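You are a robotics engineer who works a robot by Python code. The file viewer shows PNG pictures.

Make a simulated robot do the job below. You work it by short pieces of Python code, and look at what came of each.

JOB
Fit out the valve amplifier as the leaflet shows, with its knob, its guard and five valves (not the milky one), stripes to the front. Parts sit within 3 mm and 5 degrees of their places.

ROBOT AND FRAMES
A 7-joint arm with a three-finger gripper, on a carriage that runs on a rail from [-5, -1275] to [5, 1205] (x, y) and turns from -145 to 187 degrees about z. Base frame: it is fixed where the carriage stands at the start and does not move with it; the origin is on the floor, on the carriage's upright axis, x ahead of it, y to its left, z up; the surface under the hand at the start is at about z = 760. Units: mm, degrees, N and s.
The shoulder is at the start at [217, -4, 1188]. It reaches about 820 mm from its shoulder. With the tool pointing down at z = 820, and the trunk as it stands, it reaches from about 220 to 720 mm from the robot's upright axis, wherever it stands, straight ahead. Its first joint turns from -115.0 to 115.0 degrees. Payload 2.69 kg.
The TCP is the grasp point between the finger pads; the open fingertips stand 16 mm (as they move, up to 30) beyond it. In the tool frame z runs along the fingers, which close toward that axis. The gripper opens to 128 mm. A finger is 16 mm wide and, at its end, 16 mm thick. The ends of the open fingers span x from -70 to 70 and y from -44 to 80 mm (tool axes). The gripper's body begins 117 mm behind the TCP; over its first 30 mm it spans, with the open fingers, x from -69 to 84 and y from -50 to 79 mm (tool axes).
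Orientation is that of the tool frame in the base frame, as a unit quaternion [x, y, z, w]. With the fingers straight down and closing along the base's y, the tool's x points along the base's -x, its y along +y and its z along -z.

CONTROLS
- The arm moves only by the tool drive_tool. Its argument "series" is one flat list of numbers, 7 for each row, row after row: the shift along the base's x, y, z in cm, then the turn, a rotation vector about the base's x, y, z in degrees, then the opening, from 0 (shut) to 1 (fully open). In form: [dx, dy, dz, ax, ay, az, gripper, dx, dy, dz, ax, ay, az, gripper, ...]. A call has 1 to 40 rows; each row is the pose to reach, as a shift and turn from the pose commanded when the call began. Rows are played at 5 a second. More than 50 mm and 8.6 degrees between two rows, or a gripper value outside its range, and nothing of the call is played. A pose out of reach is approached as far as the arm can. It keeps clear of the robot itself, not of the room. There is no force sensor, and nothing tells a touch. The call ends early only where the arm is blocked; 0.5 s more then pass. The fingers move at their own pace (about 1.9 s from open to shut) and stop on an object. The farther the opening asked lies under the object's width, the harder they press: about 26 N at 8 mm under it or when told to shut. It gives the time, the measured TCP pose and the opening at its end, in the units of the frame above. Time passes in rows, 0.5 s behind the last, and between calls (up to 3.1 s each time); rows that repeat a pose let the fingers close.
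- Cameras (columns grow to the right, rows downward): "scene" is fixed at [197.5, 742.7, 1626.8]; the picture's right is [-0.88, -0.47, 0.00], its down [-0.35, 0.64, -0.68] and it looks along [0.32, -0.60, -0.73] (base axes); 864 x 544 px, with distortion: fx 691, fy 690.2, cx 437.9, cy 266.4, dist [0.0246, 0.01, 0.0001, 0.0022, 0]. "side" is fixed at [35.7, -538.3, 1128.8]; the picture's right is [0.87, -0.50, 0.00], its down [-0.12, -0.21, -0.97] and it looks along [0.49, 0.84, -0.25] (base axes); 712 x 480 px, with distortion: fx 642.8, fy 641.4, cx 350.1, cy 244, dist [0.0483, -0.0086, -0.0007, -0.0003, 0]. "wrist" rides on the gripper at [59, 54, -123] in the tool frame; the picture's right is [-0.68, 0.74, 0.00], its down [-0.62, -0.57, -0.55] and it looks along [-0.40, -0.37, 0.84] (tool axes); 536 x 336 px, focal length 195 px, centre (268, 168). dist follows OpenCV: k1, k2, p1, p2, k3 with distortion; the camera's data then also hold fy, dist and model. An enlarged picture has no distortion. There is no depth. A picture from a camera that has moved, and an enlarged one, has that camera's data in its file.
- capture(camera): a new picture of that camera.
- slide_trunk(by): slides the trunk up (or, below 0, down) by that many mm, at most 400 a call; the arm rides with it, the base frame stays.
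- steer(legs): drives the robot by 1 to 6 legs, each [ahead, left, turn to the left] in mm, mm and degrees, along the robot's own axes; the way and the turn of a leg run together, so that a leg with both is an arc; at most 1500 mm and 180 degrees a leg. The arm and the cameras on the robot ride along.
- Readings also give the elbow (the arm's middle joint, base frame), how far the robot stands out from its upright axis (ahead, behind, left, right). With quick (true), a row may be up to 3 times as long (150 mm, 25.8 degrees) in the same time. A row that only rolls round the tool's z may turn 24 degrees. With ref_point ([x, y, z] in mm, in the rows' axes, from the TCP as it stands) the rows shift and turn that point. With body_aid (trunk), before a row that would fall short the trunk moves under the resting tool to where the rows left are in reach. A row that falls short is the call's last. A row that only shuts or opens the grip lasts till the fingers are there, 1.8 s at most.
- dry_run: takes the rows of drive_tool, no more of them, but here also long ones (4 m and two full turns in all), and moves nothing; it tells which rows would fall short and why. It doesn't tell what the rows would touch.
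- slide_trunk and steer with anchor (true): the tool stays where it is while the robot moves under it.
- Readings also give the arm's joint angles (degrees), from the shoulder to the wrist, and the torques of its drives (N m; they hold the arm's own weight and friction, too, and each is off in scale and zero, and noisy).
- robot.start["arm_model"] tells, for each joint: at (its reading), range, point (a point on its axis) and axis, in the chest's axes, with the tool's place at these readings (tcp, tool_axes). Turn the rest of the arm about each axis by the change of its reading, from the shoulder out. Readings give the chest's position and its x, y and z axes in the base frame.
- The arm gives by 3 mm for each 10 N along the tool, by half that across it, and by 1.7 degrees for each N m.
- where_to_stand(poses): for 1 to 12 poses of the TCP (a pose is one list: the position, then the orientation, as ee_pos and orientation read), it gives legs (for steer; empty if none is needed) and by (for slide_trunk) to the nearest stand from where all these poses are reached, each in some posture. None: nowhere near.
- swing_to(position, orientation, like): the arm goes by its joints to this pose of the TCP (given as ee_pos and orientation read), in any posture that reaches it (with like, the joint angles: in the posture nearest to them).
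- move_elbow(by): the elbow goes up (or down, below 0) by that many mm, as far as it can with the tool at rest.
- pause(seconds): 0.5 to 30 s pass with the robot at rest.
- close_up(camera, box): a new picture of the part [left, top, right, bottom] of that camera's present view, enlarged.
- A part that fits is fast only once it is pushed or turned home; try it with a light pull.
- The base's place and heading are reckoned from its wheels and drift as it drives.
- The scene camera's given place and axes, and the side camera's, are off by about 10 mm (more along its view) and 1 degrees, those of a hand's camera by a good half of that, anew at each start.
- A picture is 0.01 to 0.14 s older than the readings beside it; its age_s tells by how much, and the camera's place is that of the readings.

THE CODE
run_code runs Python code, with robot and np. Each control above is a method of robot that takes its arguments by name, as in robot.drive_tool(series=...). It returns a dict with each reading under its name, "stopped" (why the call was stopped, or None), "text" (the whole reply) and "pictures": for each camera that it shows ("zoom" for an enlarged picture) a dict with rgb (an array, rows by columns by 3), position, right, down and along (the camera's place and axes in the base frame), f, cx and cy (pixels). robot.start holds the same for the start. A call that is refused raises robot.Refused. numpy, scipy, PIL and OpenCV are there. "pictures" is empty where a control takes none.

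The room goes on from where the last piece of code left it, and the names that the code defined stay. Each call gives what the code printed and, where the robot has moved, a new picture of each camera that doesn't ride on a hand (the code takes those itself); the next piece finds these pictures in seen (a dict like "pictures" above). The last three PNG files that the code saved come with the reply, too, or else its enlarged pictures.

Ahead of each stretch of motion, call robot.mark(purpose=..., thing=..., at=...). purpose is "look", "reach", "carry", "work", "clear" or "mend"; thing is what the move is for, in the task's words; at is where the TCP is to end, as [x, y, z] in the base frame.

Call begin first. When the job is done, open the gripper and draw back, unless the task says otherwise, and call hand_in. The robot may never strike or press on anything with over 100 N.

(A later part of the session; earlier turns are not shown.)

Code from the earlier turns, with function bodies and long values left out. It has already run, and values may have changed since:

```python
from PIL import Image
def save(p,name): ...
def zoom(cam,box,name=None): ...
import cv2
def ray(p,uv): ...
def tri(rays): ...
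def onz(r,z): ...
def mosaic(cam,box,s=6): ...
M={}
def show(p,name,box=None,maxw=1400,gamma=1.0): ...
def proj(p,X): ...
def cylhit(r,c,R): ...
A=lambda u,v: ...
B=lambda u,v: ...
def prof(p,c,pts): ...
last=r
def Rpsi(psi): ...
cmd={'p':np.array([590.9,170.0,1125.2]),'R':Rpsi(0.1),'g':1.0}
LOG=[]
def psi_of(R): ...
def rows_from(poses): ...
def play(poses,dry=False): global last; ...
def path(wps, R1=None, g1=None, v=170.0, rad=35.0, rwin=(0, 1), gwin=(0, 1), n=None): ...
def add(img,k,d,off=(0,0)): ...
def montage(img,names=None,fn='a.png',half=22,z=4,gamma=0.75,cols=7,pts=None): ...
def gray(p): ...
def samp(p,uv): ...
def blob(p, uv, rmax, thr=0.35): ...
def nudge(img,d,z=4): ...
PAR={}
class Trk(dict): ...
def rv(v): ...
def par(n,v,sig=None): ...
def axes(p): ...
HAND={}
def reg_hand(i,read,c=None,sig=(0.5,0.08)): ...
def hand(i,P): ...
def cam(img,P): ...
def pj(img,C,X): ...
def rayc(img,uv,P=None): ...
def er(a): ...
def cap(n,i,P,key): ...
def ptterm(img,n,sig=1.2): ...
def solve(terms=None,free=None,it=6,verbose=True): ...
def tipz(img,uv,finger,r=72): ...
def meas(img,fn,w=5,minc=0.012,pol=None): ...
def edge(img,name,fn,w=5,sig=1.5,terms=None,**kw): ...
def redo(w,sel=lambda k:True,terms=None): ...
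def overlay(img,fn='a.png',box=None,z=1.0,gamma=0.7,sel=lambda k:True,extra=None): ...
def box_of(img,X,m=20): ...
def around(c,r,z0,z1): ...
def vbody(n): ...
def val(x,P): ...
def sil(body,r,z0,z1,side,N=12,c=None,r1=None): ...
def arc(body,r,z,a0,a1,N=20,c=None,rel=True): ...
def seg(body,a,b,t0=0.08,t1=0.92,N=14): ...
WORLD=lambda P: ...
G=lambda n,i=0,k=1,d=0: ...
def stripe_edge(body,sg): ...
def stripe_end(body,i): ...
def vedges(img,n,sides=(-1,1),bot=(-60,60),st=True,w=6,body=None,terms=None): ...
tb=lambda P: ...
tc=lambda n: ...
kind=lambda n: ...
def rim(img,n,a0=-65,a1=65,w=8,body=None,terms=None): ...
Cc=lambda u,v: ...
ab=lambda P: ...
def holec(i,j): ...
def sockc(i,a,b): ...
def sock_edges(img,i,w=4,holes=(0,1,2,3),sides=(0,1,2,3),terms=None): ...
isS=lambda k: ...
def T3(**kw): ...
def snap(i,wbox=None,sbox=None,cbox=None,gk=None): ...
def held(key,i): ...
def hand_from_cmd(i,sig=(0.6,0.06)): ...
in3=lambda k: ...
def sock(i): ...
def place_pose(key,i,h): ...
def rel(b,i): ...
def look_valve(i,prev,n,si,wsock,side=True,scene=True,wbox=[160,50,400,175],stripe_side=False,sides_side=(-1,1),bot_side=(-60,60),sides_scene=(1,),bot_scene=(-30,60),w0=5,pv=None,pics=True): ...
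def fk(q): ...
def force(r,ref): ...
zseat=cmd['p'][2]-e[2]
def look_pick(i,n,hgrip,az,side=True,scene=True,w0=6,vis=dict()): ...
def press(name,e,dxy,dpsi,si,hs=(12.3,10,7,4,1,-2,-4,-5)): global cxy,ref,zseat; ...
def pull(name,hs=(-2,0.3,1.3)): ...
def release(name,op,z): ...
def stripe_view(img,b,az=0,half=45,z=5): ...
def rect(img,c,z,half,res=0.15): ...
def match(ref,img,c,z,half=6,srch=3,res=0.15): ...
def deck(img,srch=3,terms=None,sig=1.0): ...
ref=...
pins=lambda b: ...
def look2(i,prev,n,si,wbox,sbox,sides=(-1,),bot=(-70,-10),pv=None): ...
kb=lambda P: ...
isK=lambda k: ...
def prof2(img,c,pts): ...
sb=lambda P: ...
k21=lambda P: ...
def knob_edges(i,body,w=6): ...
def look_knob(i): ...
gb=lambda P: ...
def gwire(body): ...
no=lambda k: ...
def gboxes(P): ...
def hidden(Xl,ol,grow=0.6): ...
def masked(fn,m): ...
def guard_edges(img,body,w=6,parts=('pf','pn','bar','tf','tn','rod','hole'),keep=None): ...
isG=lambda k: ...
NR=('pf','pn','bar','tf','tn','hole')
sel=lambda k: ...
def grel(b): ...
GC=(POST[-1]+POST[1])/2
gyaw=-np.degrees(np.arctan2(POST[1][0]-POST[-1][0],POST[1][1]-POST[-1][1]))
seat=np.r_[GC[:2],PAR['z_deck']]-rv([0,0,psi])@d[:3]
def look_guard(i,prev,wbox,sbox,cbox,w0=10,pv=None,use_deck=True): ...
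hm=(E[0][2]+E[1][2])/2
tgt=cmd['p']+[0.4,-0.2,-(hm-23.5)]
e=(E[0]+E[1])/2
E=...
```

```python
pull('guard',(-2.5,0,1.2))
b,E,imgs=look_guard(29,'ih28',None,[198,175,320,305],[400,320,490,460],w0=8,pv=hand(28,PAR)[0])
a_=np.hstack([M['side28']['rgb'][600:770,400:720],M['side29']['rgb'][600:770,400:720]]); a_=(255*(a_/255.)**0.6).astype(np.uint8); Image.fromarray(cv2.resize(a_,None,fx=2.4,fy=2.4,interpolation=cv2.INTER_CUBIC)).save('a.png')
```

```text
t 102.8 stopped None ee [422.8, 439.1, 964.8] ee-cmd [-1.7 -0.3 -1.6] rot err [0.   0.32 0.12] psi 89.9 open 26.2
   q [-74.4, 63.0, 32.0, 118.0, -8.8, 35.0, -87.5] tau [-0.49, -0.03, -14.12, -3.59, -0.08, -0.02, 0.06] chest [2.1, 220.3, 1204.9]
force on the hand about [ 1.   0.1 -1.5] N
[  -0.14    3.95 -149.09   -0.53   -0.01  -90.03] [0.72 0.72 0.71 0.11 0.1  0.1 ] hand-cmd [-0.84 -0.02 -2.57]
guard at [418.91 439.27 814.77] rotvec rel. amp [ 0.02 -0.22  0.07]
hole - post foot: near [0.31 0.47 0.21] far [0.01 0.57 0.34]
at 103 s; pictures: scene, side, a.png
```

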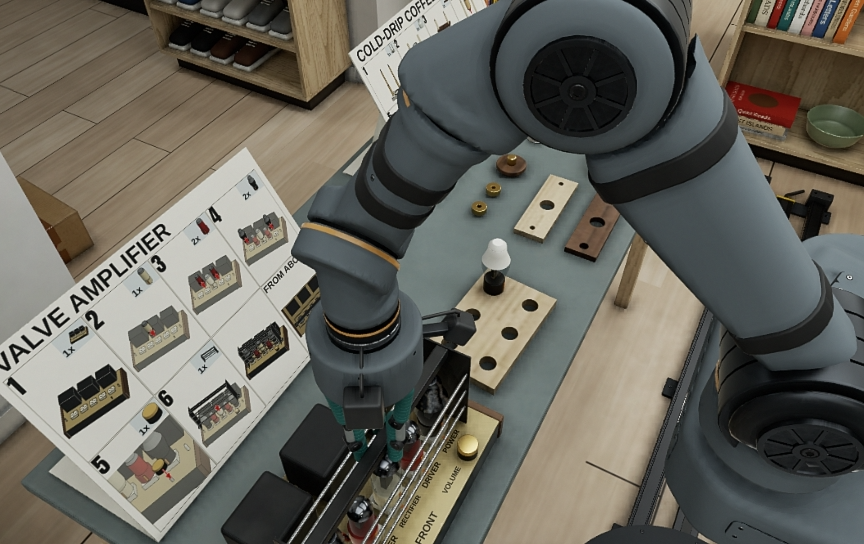

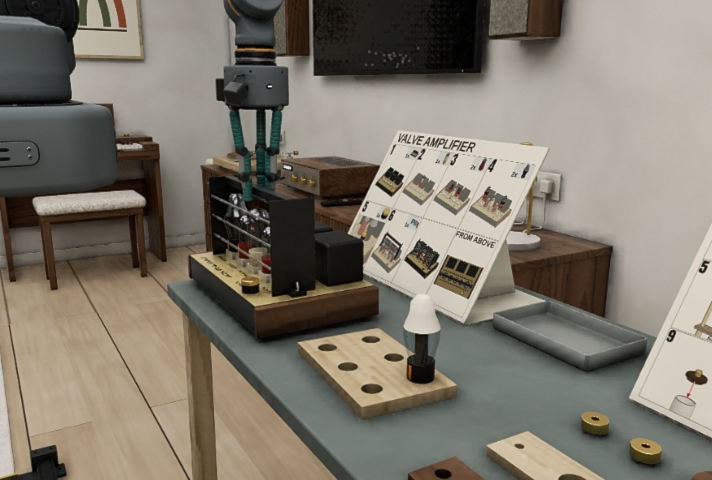

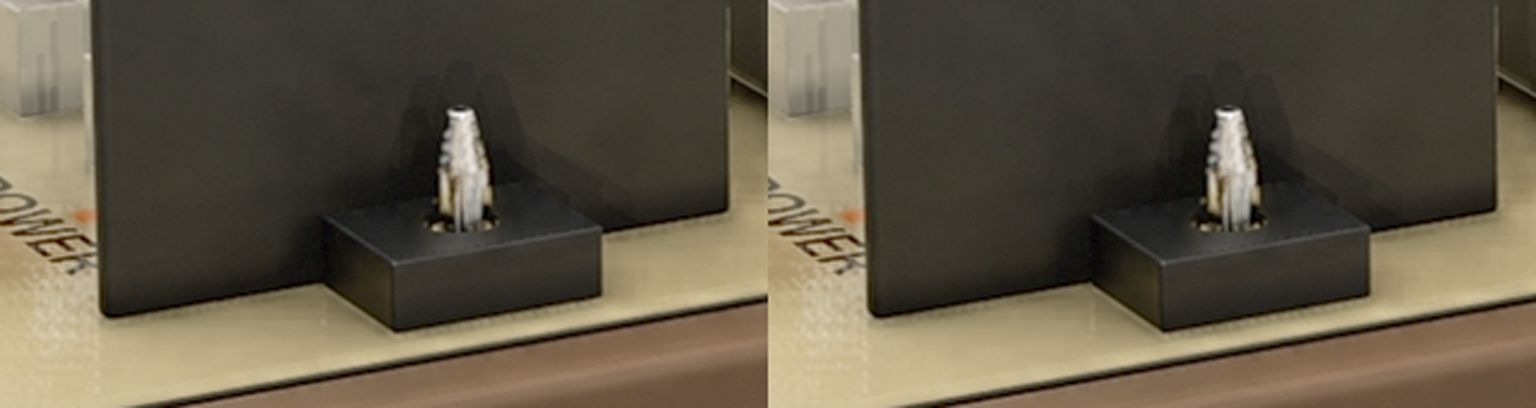

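```python
pull('guard',(2.0,2.6))
b,E,imgs=look_guard(30,'ih28',None,[198,175,320,305],[400,320,490,460],w0=8,pv=hand(28,PAR)[0]+[0,0,0.5])
a_=np.hstack([M['side28']['rgb'][600:770,400:720],M['side30']['rgb'][600:770,400:720]]); a_=(255*(a_/255.)**0.6).astype(np.uint8); Image.fromarray(cv2.resize(a_,None,fx=2.4,fy=2.4,interpolation=cv2.INTER_CUBIC)).save('a.png')
```

```text
t 103.3 stopped None ee [422.8, 438.8, 965.9] ee-cmd [-1.7 -0.6 -1.9] rot err [0.08 0.24 0.12] psi 89.9 open 26.2
   q [-74.5, 63.0, 31.7, 118.2, -8.9, 35.1, -87.4] tau [-0.32, -0.11, -13.3, -3.81, 0.06, 0.02, 0.02] chest [2.0, 220.2, 1205.1]
force on the hand about [-0.  -0.2  1.6] N
[  -0.41    4.15 -148.72   -0.55    0.09  -90.03] [0.72 0.72 0.71 0.11 0.1  0.1 ] hand-cmd [-1.04 -0.43 -2.35]
guard at [418.71 438.78 816.75] rotvec rel. amp [-0.01 -0.31  0.08]
hole - post foot: near [ 0.13 -0.02  2.27] far [-0.21  0.08  2.24]
at 103 s; pictures: scene, side, a.png
```

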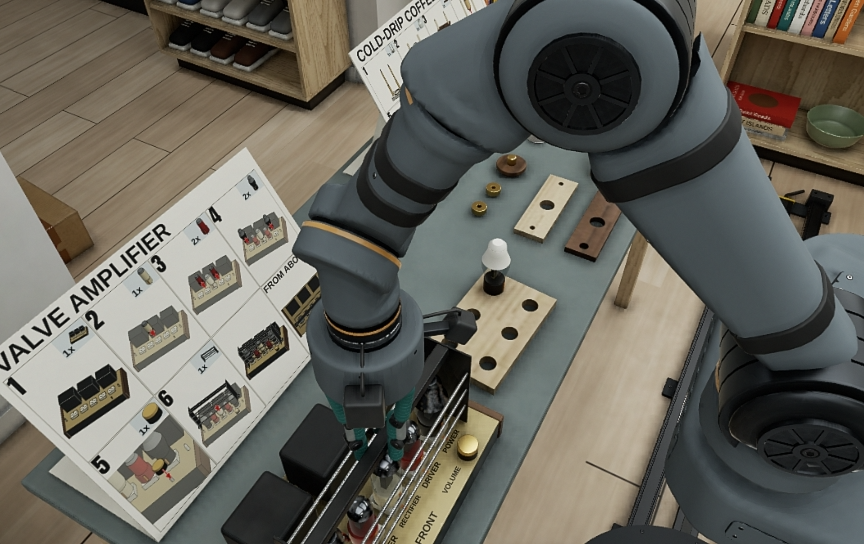

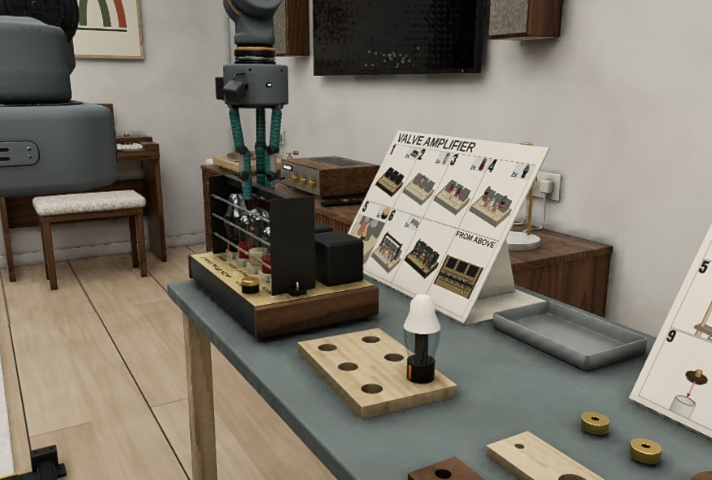

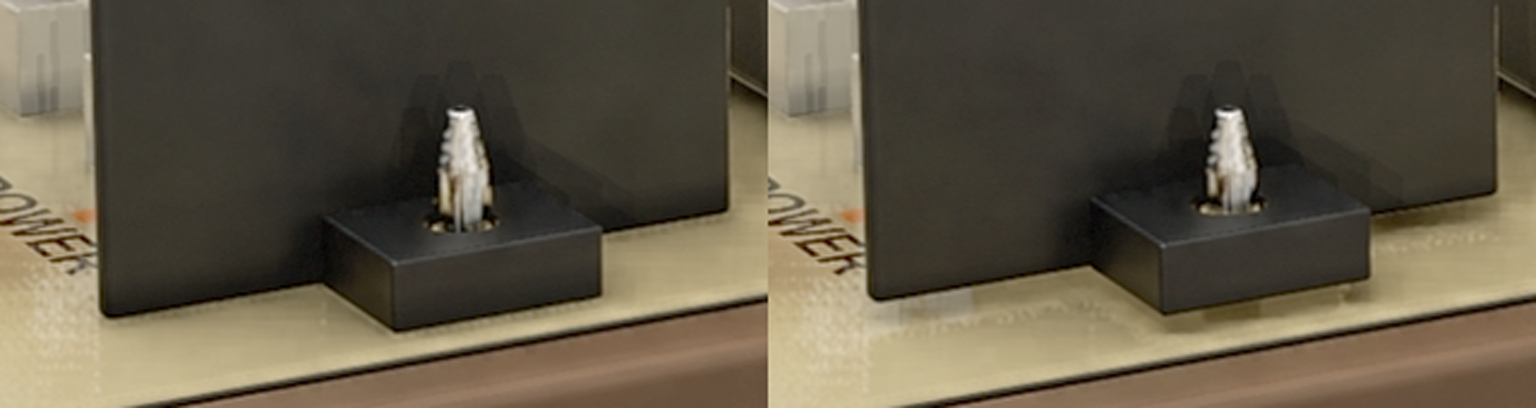

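```python
def shift(ref,img,X,half=22,srch=14,pre=np.zeros(3)):
    C=cam(ref,PAR); u=pj(ref,C,X)[0]; v=pj(img,cam(img,PAR),np.array(X)+pre)[0]
    def pat(i,c,h):
        g=np.arange(-h,h+0.01,0.25); U,V=np.meshgrid(c[0]+g,c[1]+g); return samp(M[i],np.stack([U,V],-1)).astype(np.float32)
    R=cv2.matchTemplate(pat(img,v,half+srch),pat(ref,u,half),cv2.TM_CCOEFF_NORMED); j,i=np.unravel_index(R.argmax(),R.shape); m=(R.shape[0]-1)/2
    k=((np.array(X)-C[0])@C[1][2])/M[ref]['f']; return np.round([(i-m)*0.25*k,-(j-m)*0.25*k/0.97],2),round(float(R.max()),2)
p28,R28=held('ih28',28)(PAR)
pts={'near plate top front':p28+R28@[-35.6,-138,143.7],'near plate top back':p28+R28@[35.6,-138,143.7],'near plate foot':p28+R28@[-35.6,-138,0],'far plate foot':p28+R28@[-35.6,136,0],'finger A tip':hand(28,PAR)[0]+[-21,0,-30],'finger A knuckle':hand(28,PAR)[0]+[-26,-9,3],'knob':np.r_[PAR['shaft'],828]}
for n,X in pts.items(): print(n,[shift('side28',i,X,half=14) for i in ('side29','side30')], shift('side28','side27',X,half=14,pre=np.array([0,0,0 if n=='knob' else 23.])))
for l in LOG[-5:]: print(l[0].round(2),l[2]['joint angles'],l[2]['joint torques'])
```

```text
near plate top front [(array([ 0.06, -0.  ]), 0.99), (array([-0.36,  1.84]), 0.97)] (array([2.38, 0.55]), 0.39)
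near plate top back [(array([ 0., -0.]), 1.0), (array([-0.25,  0.38]), 0.94)] (array([ 0.99, -3.56]), 0.43)
near plate foot [(array([0.  , 0.06]), 1.0), (array([0.  , 1.85]), 0.98)] (array([0.68, 0.38]), 0.95)
far plate foot [(array([-0.15, -0.  ]), 1.0), (array([-0.31,  1.9 ]), 0.97)] (array([1.15, 2.05]), 0.72)
finger A tip [(array([-0.14,  0.07]), 1.0), (array([-0.27,  1.96]), 0.99)] (array([0.41, 0.14]), 0.97)
finger A knuckle [(array([-0.07, -0.  ]), 1.0), (array([-0.47,  1.93]), 1.0)] (array([ 0.73, -0.  ]), 0.99)
knob [(array([ 0., -0.]), 1.0), (array([ 0., -0.]), 1.0)] (array([ 0., -0.]), 1.0)
[ 424.42  439.6  1093.53] [-67.1, 53.8, 13.0, 111.1, -17.9, 65.8, -94.0] [-0.5, 0.1, -11.12, -5.47, 0.08, -0.03, 0.07]
[424.82 439.4  988.49] [-74.1, 62.6, 28.5, 117.1, -10.2, 40.2, -88.8] [-0.12, -0.21, -13.81, -3.97, -0.07, 0.04, 0.1]
[424.52 439.4  959.71] [-74.4, 63.0, 32.4, 117.7, -8.7, 35.0, -87.5] [0.07, -0.18, -8.4, -2.35, -0.28, -0.27, 0.26]
[424.52 439.4  966.41] [-74.4, 63.0, 32.0, 118.0, -8.8, 35.0, -87.5] [-0.49, -0.03, -14.12, -3.59, -0.08, -0.02, 0.06]
[424.52 439.4  967.81] [-74.5, 63.0, 31.7, 118.2, -8.9, 35.1, -87.4] [-0.32, -0.11, -13.3, -3.81, 0.06, 0.02, 0.02]
at 103 s; pictures: none, as the robot has not moved
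```

```python
robot.mark(purpose='work',thing='lift the guard clear and press it home again',at=[float(x) for x in seat.round(1)])
hs=(6,12,18,22,22,18,13,8,4,0.5,-3,-6,-8,-8.5)
play([(np.r_[cxy+[0.1,0],zseat+h],cmd['R'],cmd['g']) for h in hs]); force(last,ref)
snap(31,None,[198,175,320,305])
for n,X in pts.items(): print(n,shift('side28','side31',X,half=14,srch=20))
```

```text
t 106.2 stopped None ee [424.1, 438.7, 965.1] ee-cmd [-0.5 -0.7  8.4] rot err [0.16 0.32 0.12] psi 89.9 open 26.2
   q [-73.7, 62.1, 32.3, 118.1, -8.6, 34.7, -87.4] tau [0.08, -0.13, -5.58, -1.22, -0.29, -0.29, 0.28] chest [-1.1, 219.6, 1205.3]
force on the hand about [-1.9 -0.3 26.4] N
near plate top front (array([-0.06, -0.06]), 0.98)
near plate top back (array([ 0.  , -0.06]), 1.0)
near plate foot (array([ 0.  , -0.06]), 1.0)
far plate foot (array([-0.23, -0.08]), 1.0)
finger A tip (array([-0.07, -0.07]), 0.99)
finger A knuckle (array([-0.13, -0.14]), 1.0)
knob (array([ 0., -0.]), 1.0)
at 106 s; pictures: scene, side, 637_zoom.png, 638_zoom.png, 639_zoom.png
```

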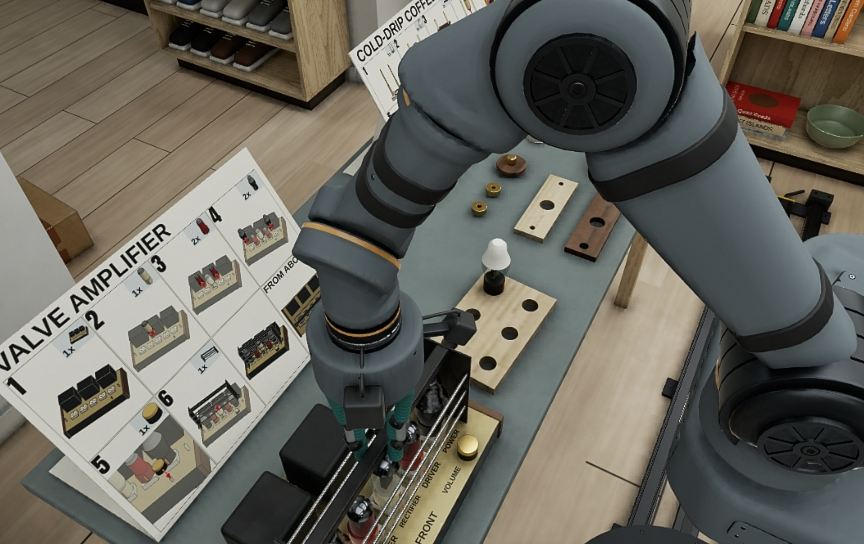

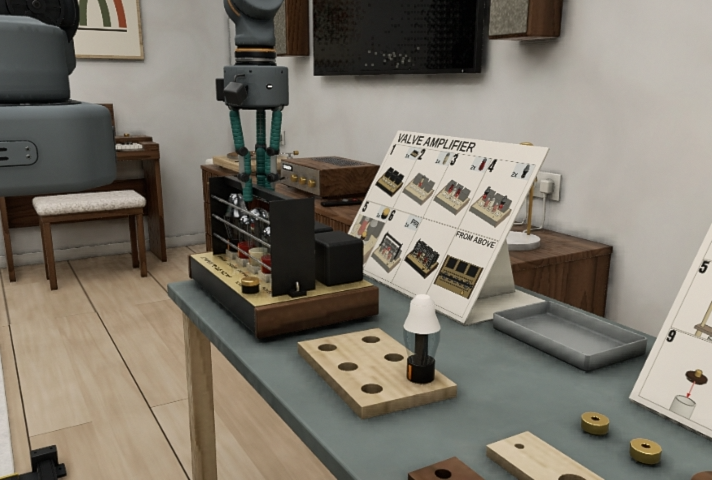

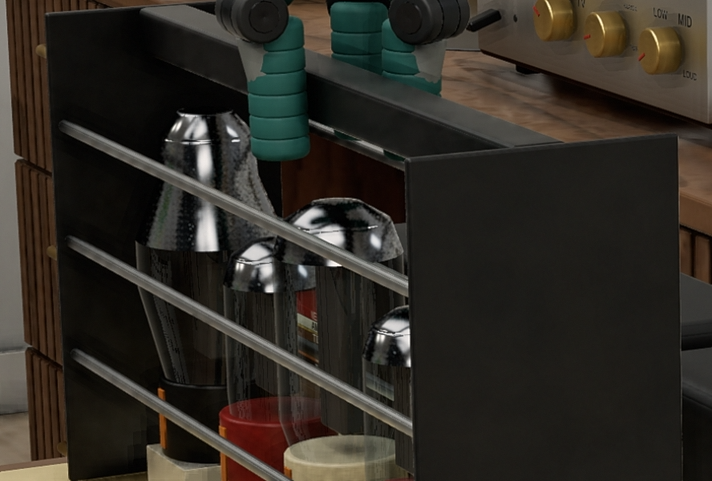

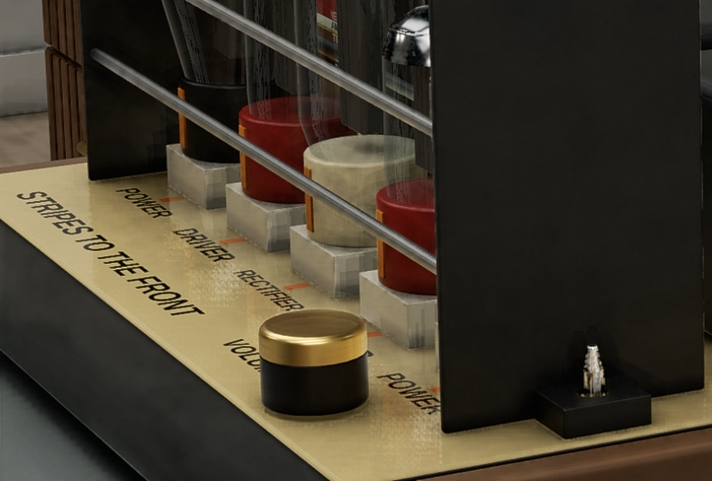

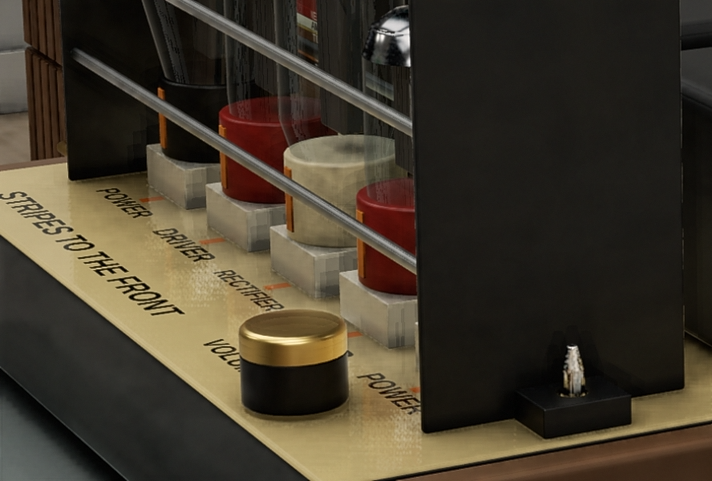

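```python
pull('guard',(-4,-0.5,1.6))
snap(32,None,[198,175,320,305])
for n,X in pts.items(): print(n,shift('side28','side32',X,half=14,srch=20))
show(M['side32'],'a.png',gamma=0.6)
```

```text
t 107.1 stopped None ee [423.5, 437.8, 966.9] ee-cmd [-1.  -1.6  0.1] rot err [0.08 0.24 0.12] psi 89.9 open 26.2
   q [-73.7, 62.1, 31.6, 118.5, -8.8, 34.9, -87.2] tau [0.11, -0.33, -13.48, -3.89, 0.0, 0.1, 0.07] chest [0.8, 221.8, 1205.8]
force on the hand about [-0.2  0.1  1.1] N
near plate top front (array([0. , 1.1]), 0.94)
near plate top back (array([0.06, 0.19]), 0.98)
near plate foot (array([0.19, 1.21]), 0.99)
far plate foot (array([-0.08,  0.95]), 0.99)
finger A tip (array([0.  , 1.05]), 0.99)
finger A knuckle (array([-0.13,  0.96]), 0.99)
knob (array([ 0., -0.]), 1.0)
at 107 s; pictures: scene, side, a.png
```

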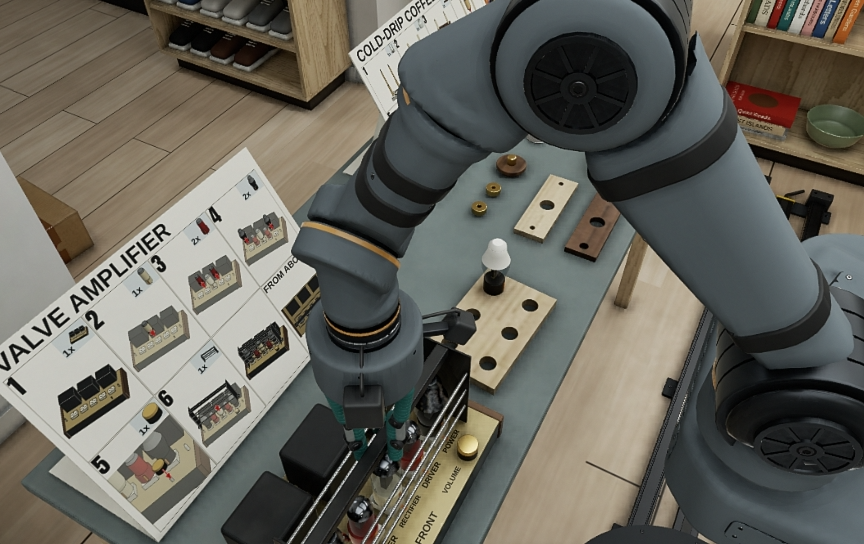

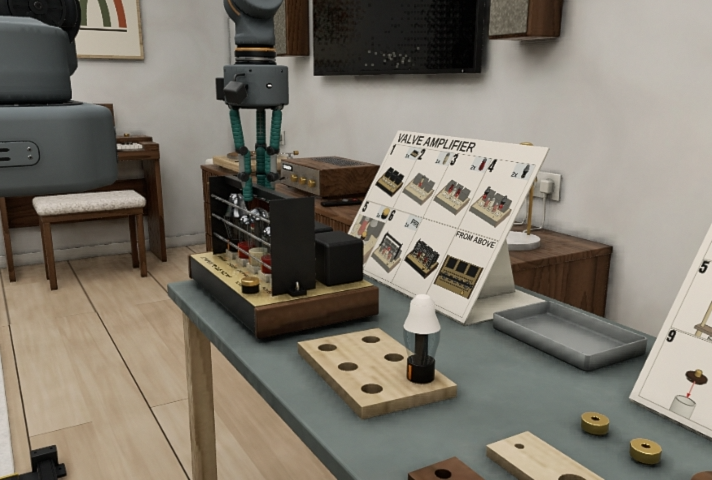

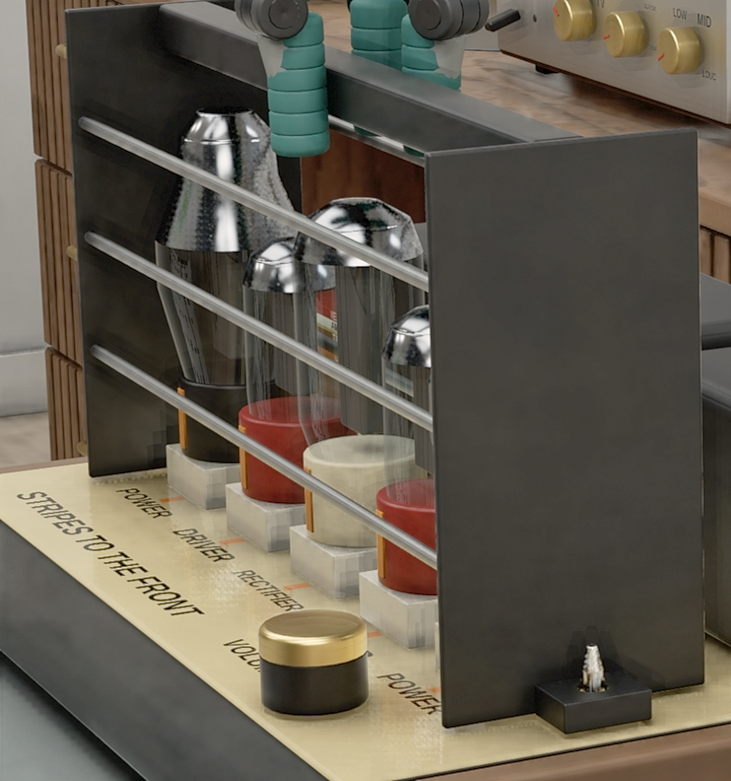

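```python
robot.mark(purpose='work',thing='lift the guard clear and press it home again',at=[float(x) for x in seat.round(1)])
hs=(6,12,18,22,18,13,8,4,0.5,-3,-7,-10,-11.5)
play([(np.r_[cxy+[0.1,0],zseat+h],cmd['R'],cmd['g']) for h in hs]); force(last,ref)
snap(33,None,[198,175,320,305])
for n,X in pts.items(): print(n,shift('side28','side33',X,half=14,srch=20))
show(M['side33'],'a.png',gamma=0.6)
```

```text
t 109.9 stopped None ee [423.4, 437.3, 964.7] ee-cmd [-1.2 -2.1 11. ] rot err [0.16 0.16 0.04] psi 89.8 open 26.2
   q [-72.9, 61.2, 32.2, 118.5, -8.4, 34.3, -87.2] tau [0.39, -0.03, -3.0, -0.39, -0.18, -0.58, 0.15] chest [-1.4, 220.1, 1204.9]
force on the hand about [-2.9 -0.2 35.2] N
near plate top front (array([ 0.3 , -0.12]), 0.98)
near plate top back (array([ 0.31, -0.06]), 1.0)
near plate foot (array([ 0.37, -0.13]), 1.0)
far plate foot (array([ 0.08, -0.16]), 1.0)
finger A tip (array([ 0.14, -0.28]), 1.0)
finger A knuckle (array([ 0.2 , -0.28]), 1.0)
knob (array([ 0., -0.]), 1.0)
at 110 s; pictures: scene, side, a.png
```

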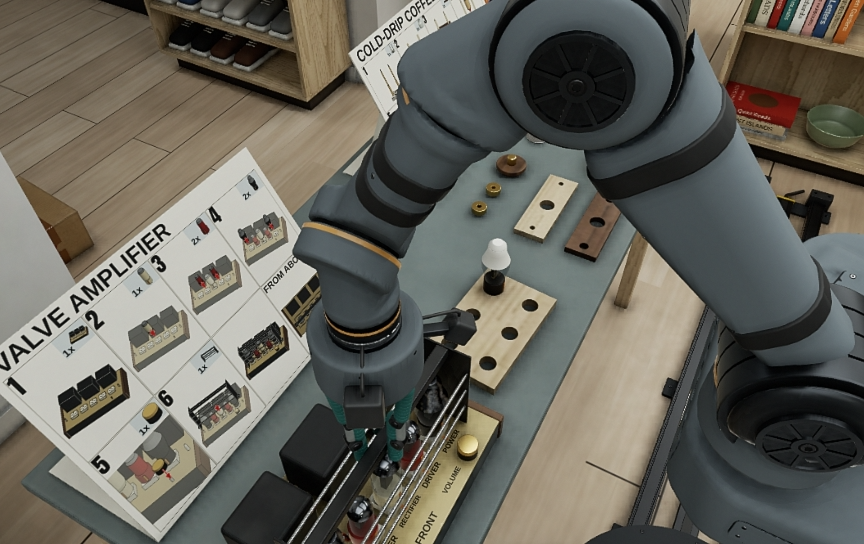

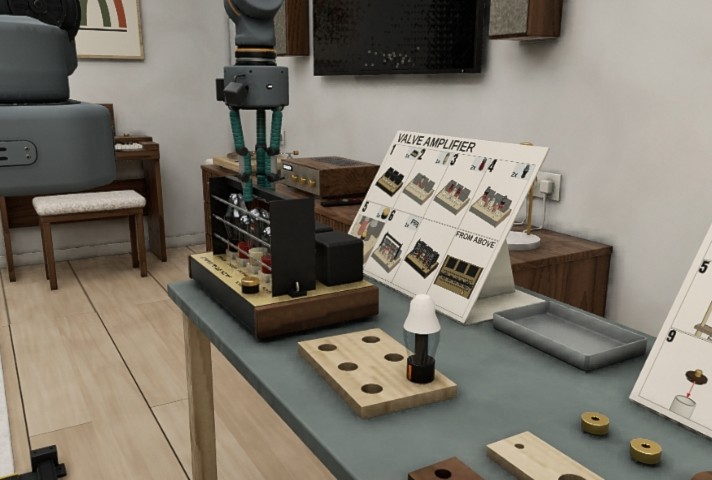

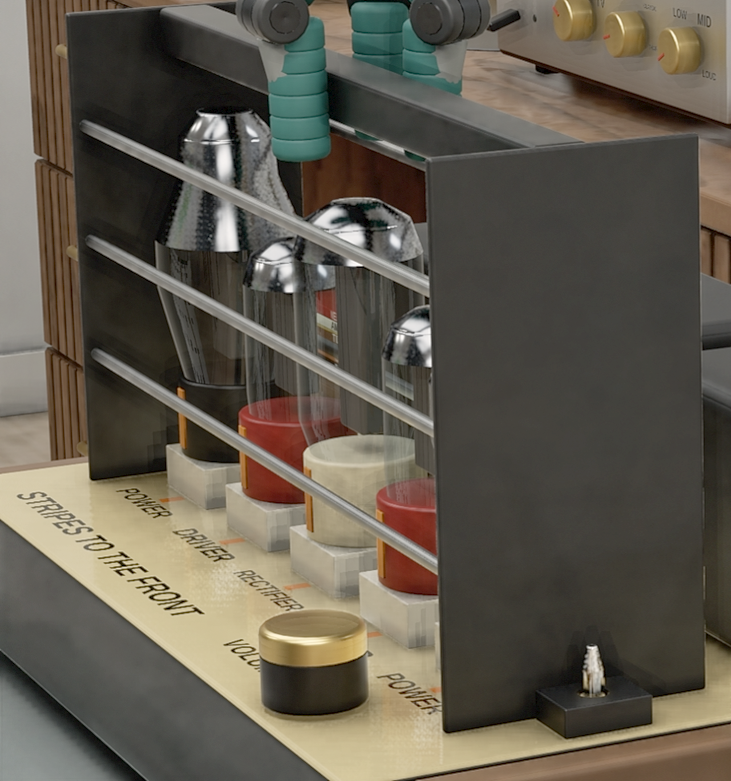

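```python
c=np.r_[cmd['p'][:2],zseat-1.2]
robot.mark(purpose='clear',thing='guard',at=[float(c[0]),float(c[1]),1100.])
ps=[(np.r_[c[:2],zseat-6],cmd['R'],cmd['g']),(c,cmd['R'],cmd['g']),(c,cmd['R'],44/128)]
for z,g in ((970,44),(984,44),(1004,44),(1028,90),(1052,128),(1074,128),(1091,128),(1100,128)): ps.append((np.r_[c[:2],z],cmd['R'],g/128))
play(ps)
snap(34,[120,0,420,200],[190,175,385,345],[260,330,510,544]); hand_from_cmd(34)
show(M['side34'],'a.png',gamma=0.7); show(M['scene34'],'b.png',gamma=0.7); show(M['wrist34'],'c.png',gamma=0.7)
```

```text
t 112.9 stopped None ee [423.9, 436.9, 1099.4] ee-cmd [-0.7 -2.5 -0.6] rot err [-0.16  0.    0.04] psi 89.8 open 127.5
   q [-68.3, 55.2, 12.8, 109.6, -18.8, 67.6, -95.0] tau [0.41, -0.3, -9.76, -4.94, 0.0, 0.06, 0.04] chest [0.4, 221.0, 1203.4]
at 113 s; pictures: scene, side, a.png, b.png, c.png
```

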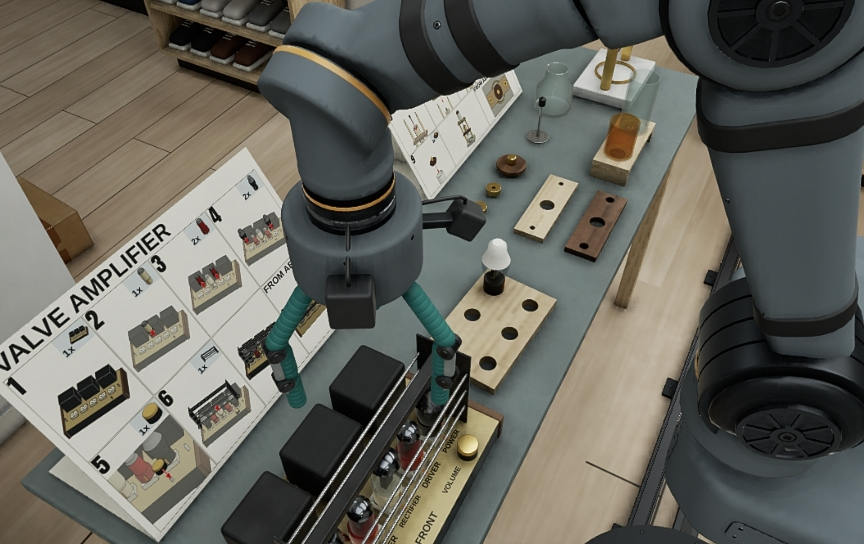

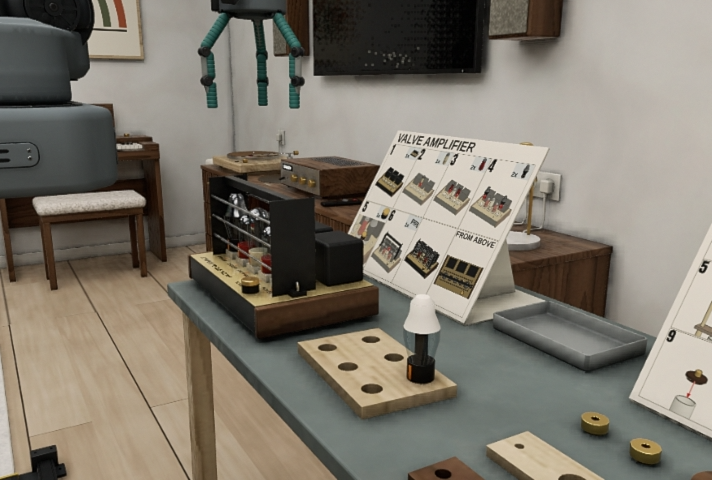

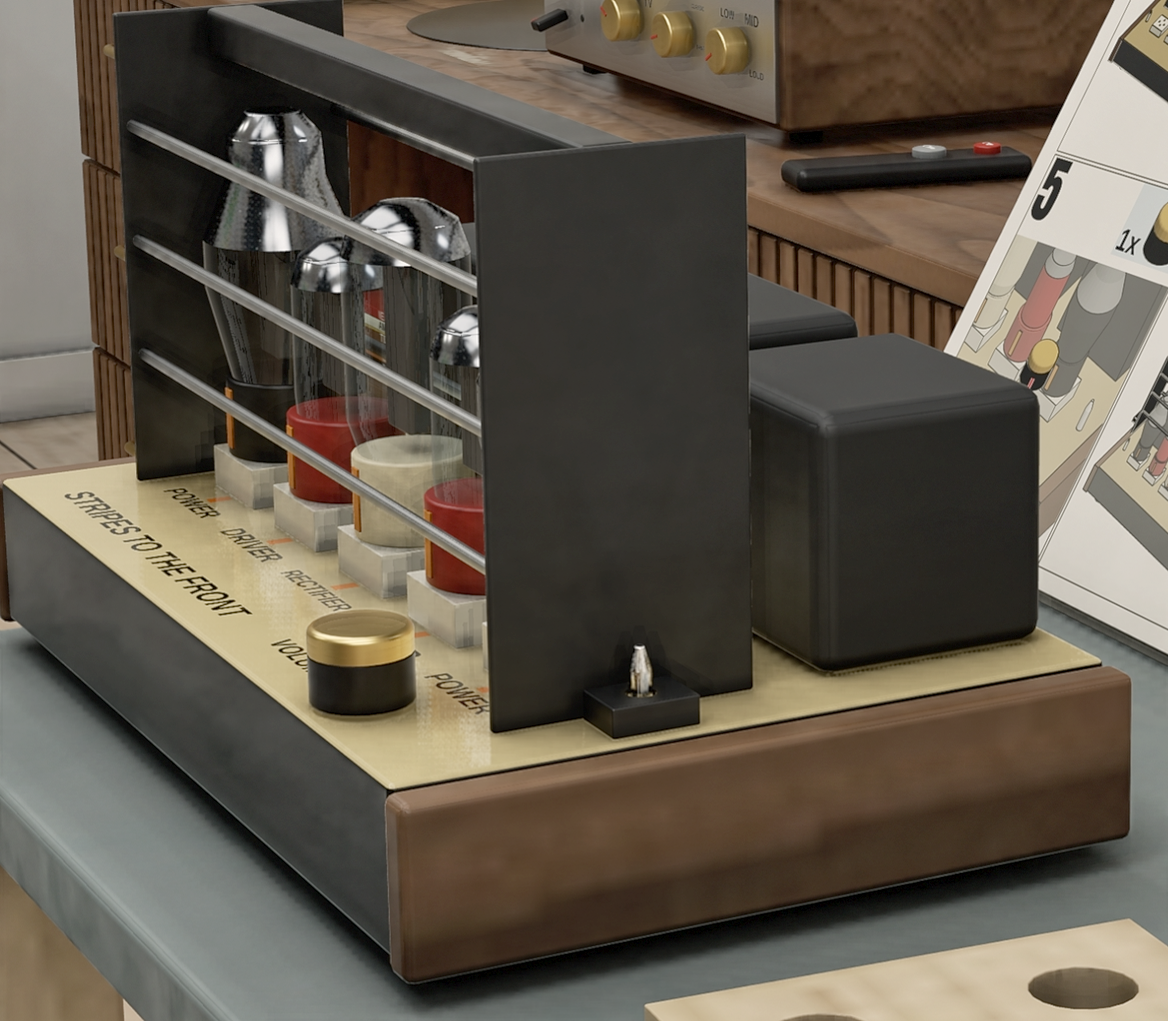

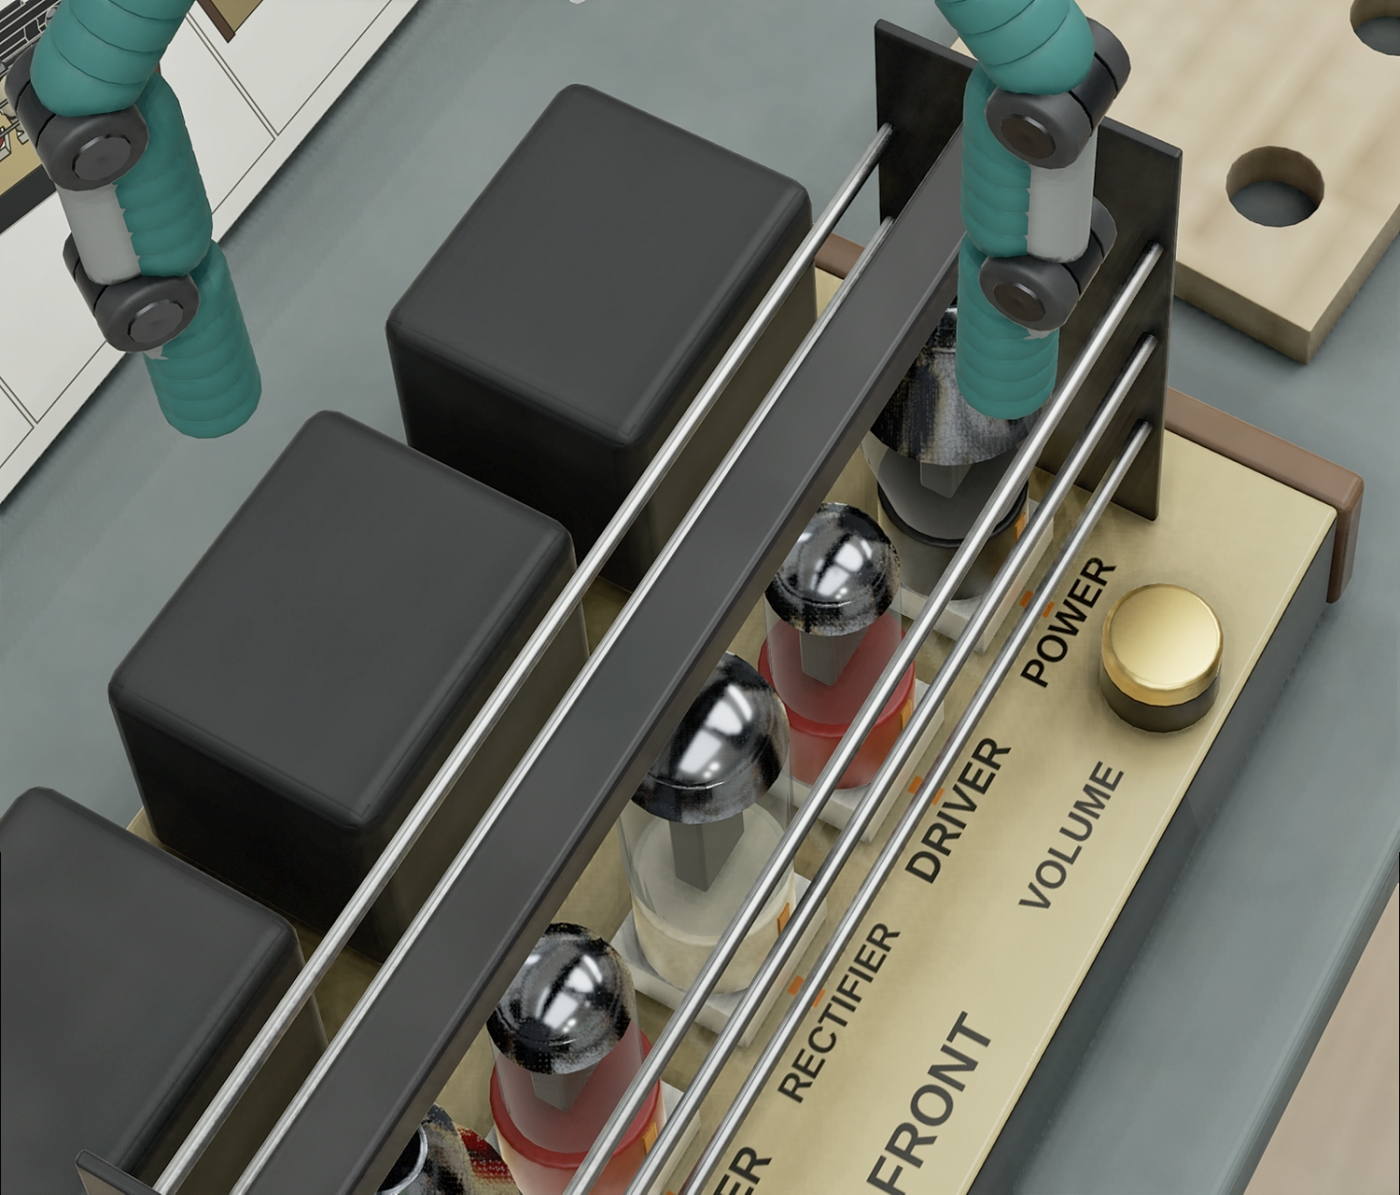

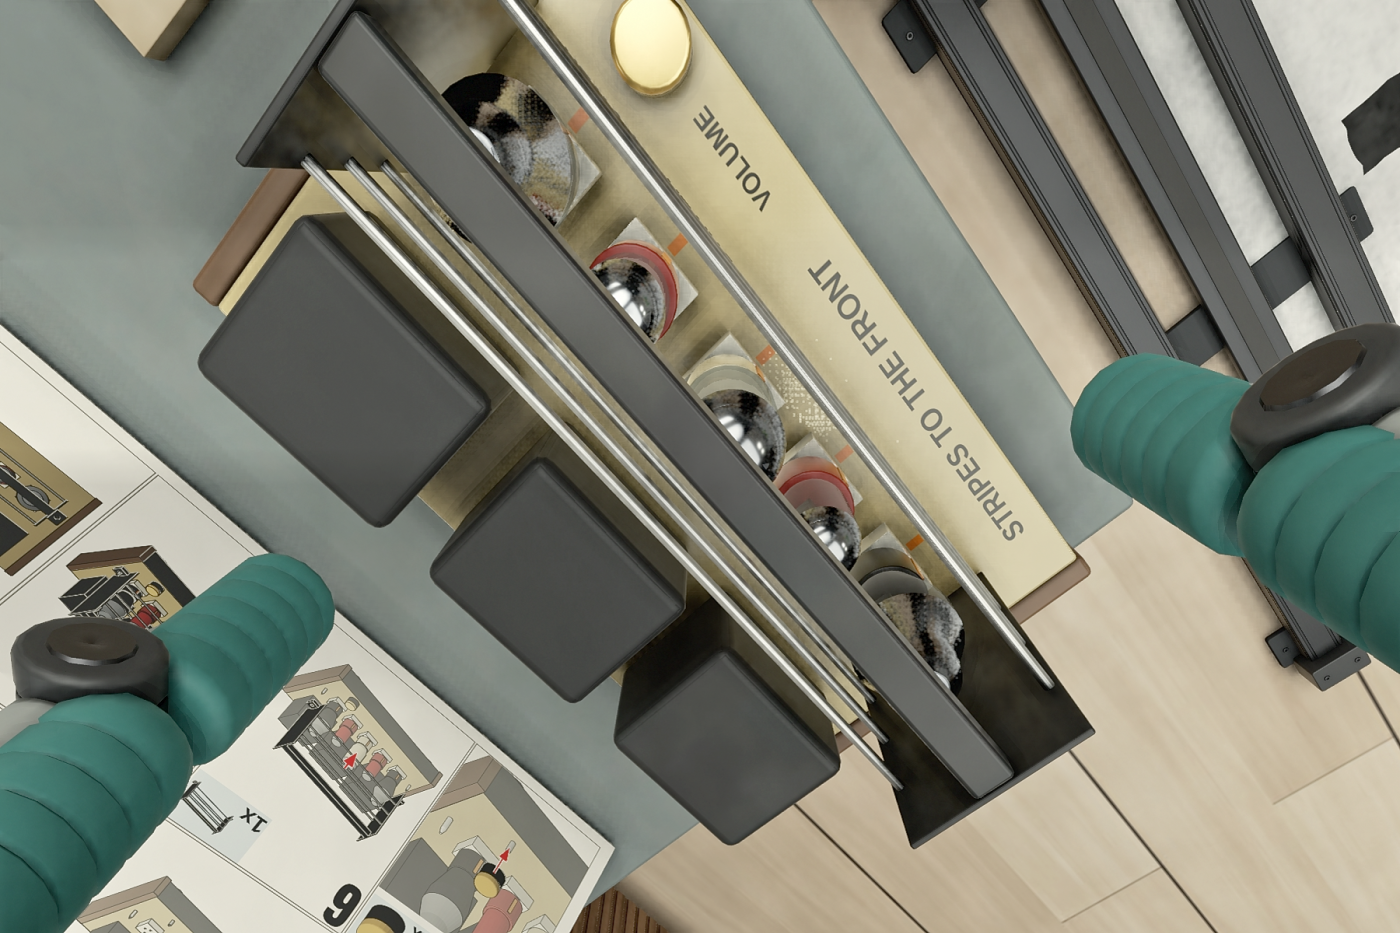

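```python
deck('wrist34',4); solve(free=('h34',)); deck('wrist34',2); solve(free=('h34',))
par('gfin',[*GC[:2],814.6,0,0,gyaw]); gf=lambda P:(P['gfin'][:3],rv(P['gfin'][3:]))
imgs=('side34','scene34','wrist34')
for img in imgs: guard_edges(img,gf,7,parts=NR)
for w in (5,3,2.5): solve(free=('gfin',)); redo(w,lambda k:k[0] in imgs)
solve(free=('gfin',)); grel(gf)
for i,refimg in ((2,'side10'),(3,'side7'),(4,'side13'),(5,'side16')): print('valve',i,'since its seating',shift(refimg,'side34',sock(i)+[-16,-3,3],half=9,srch=6))
print('valve 1',shift('scene26','scene34',sock(1)+[0,17,24],half=10,srch=6))
print('knob',shift('side26','side34',np.r_[PAR['shaft'],828],half=30,srch=6)); print('amplifier',shift('side0','side34',PAR['ch_fr'],half=20,srch=6))
M['side35']=mosaic('side',[365,290,484,395]); print('milky',shift('side0','side35',np.r_[PAR['v_milky'][:2],870],half=50,srch=10))
```

```text
guard at [418.57 438.78 814.64] rotvec rel. amp [-0.06  0.16  0.09]
hole - post foot: near [ 0.03 -0.02  0.29] far [-0.38  0.08  0.  ]
valve 2 since its seating (array([-0.07,  0.21]), 0.98)
valve 3 since its seating (array([0.  , 0.07]), 0.98)
valve 4 since its seating (array([ 0.  , -0.07]), 0.99)
valve 5 since its seating (array([-0.15,  0.08]), 0.99)
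valve 1 (array([0.  , 0.05]), 0.99)
knob (array([ 0., -0.]), 0.99)
amplifier (array([ 0., -0.]), 1.0)
milky (array([-1.97, -2.03]), 0.64)
at 113 s; pictures: 684_zoom.png, 685_zoom.png, 686_zoom.png
```

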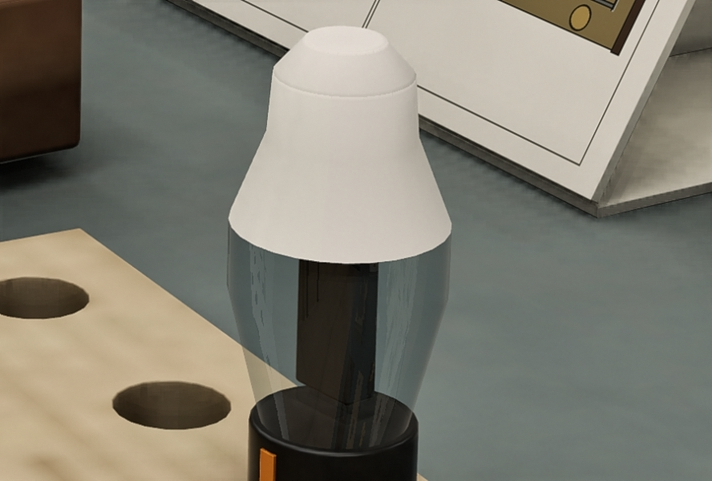

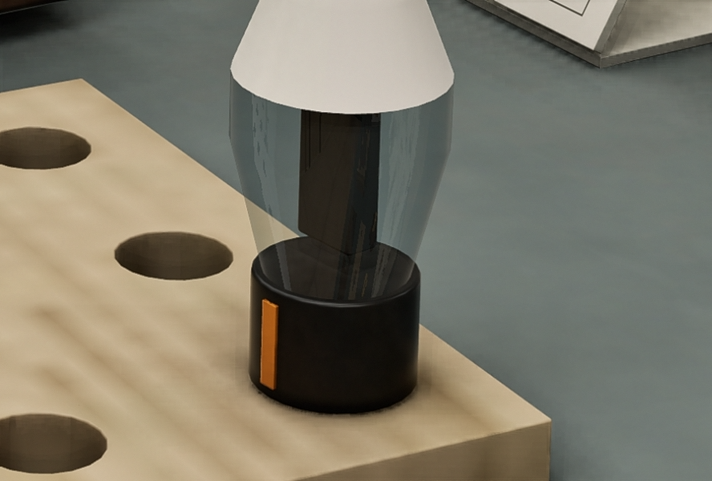

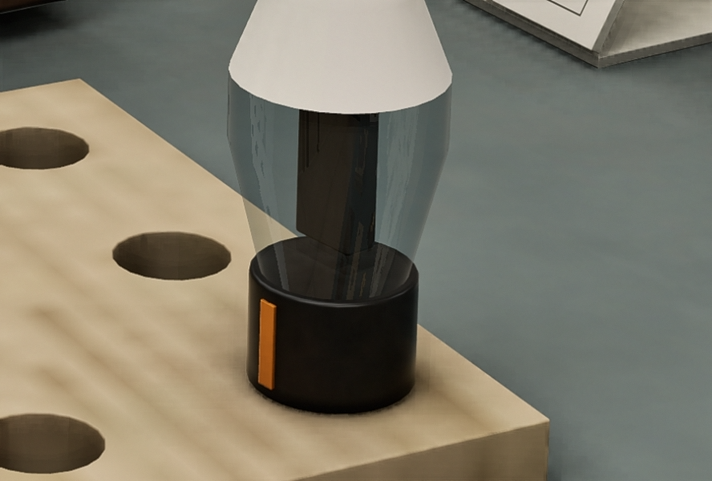

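```python
X=np.r_[PAR['v_milky'][:2],PAR['z_tray'][0]+12]+17.3*er(PAR['v_milky'][2])
print('milky stripe',shift('side0','side35',X,half=52,srch=10),'tray corner',shift('side0','side35',PAR['tray_br'],half=12,srch=10))
show(M['side35'],'a.png')
```

```text
milky stripe (array([ 0.05, -0.05]), 0.99) tray corner (array([ 0.2 , -0.15]), 0.99)
at 113 s; pictures: a.png
```

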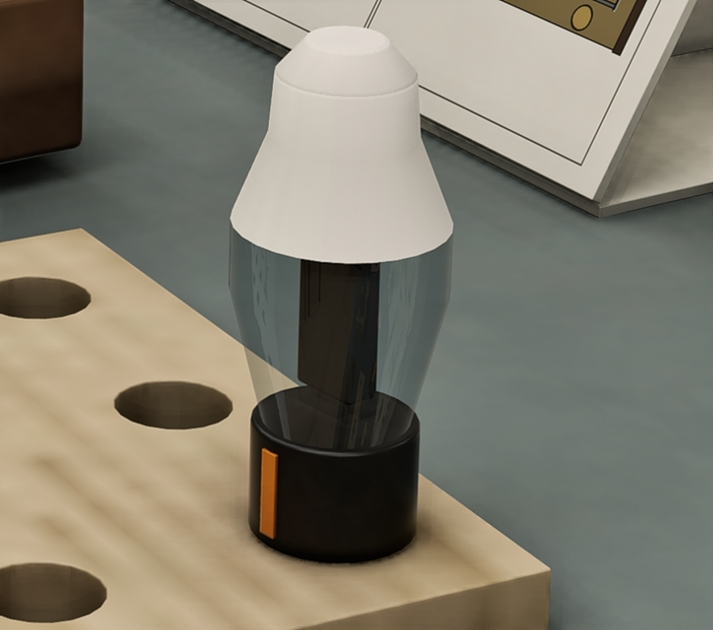

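Request:
hand_in()

```text
Handed in.
```

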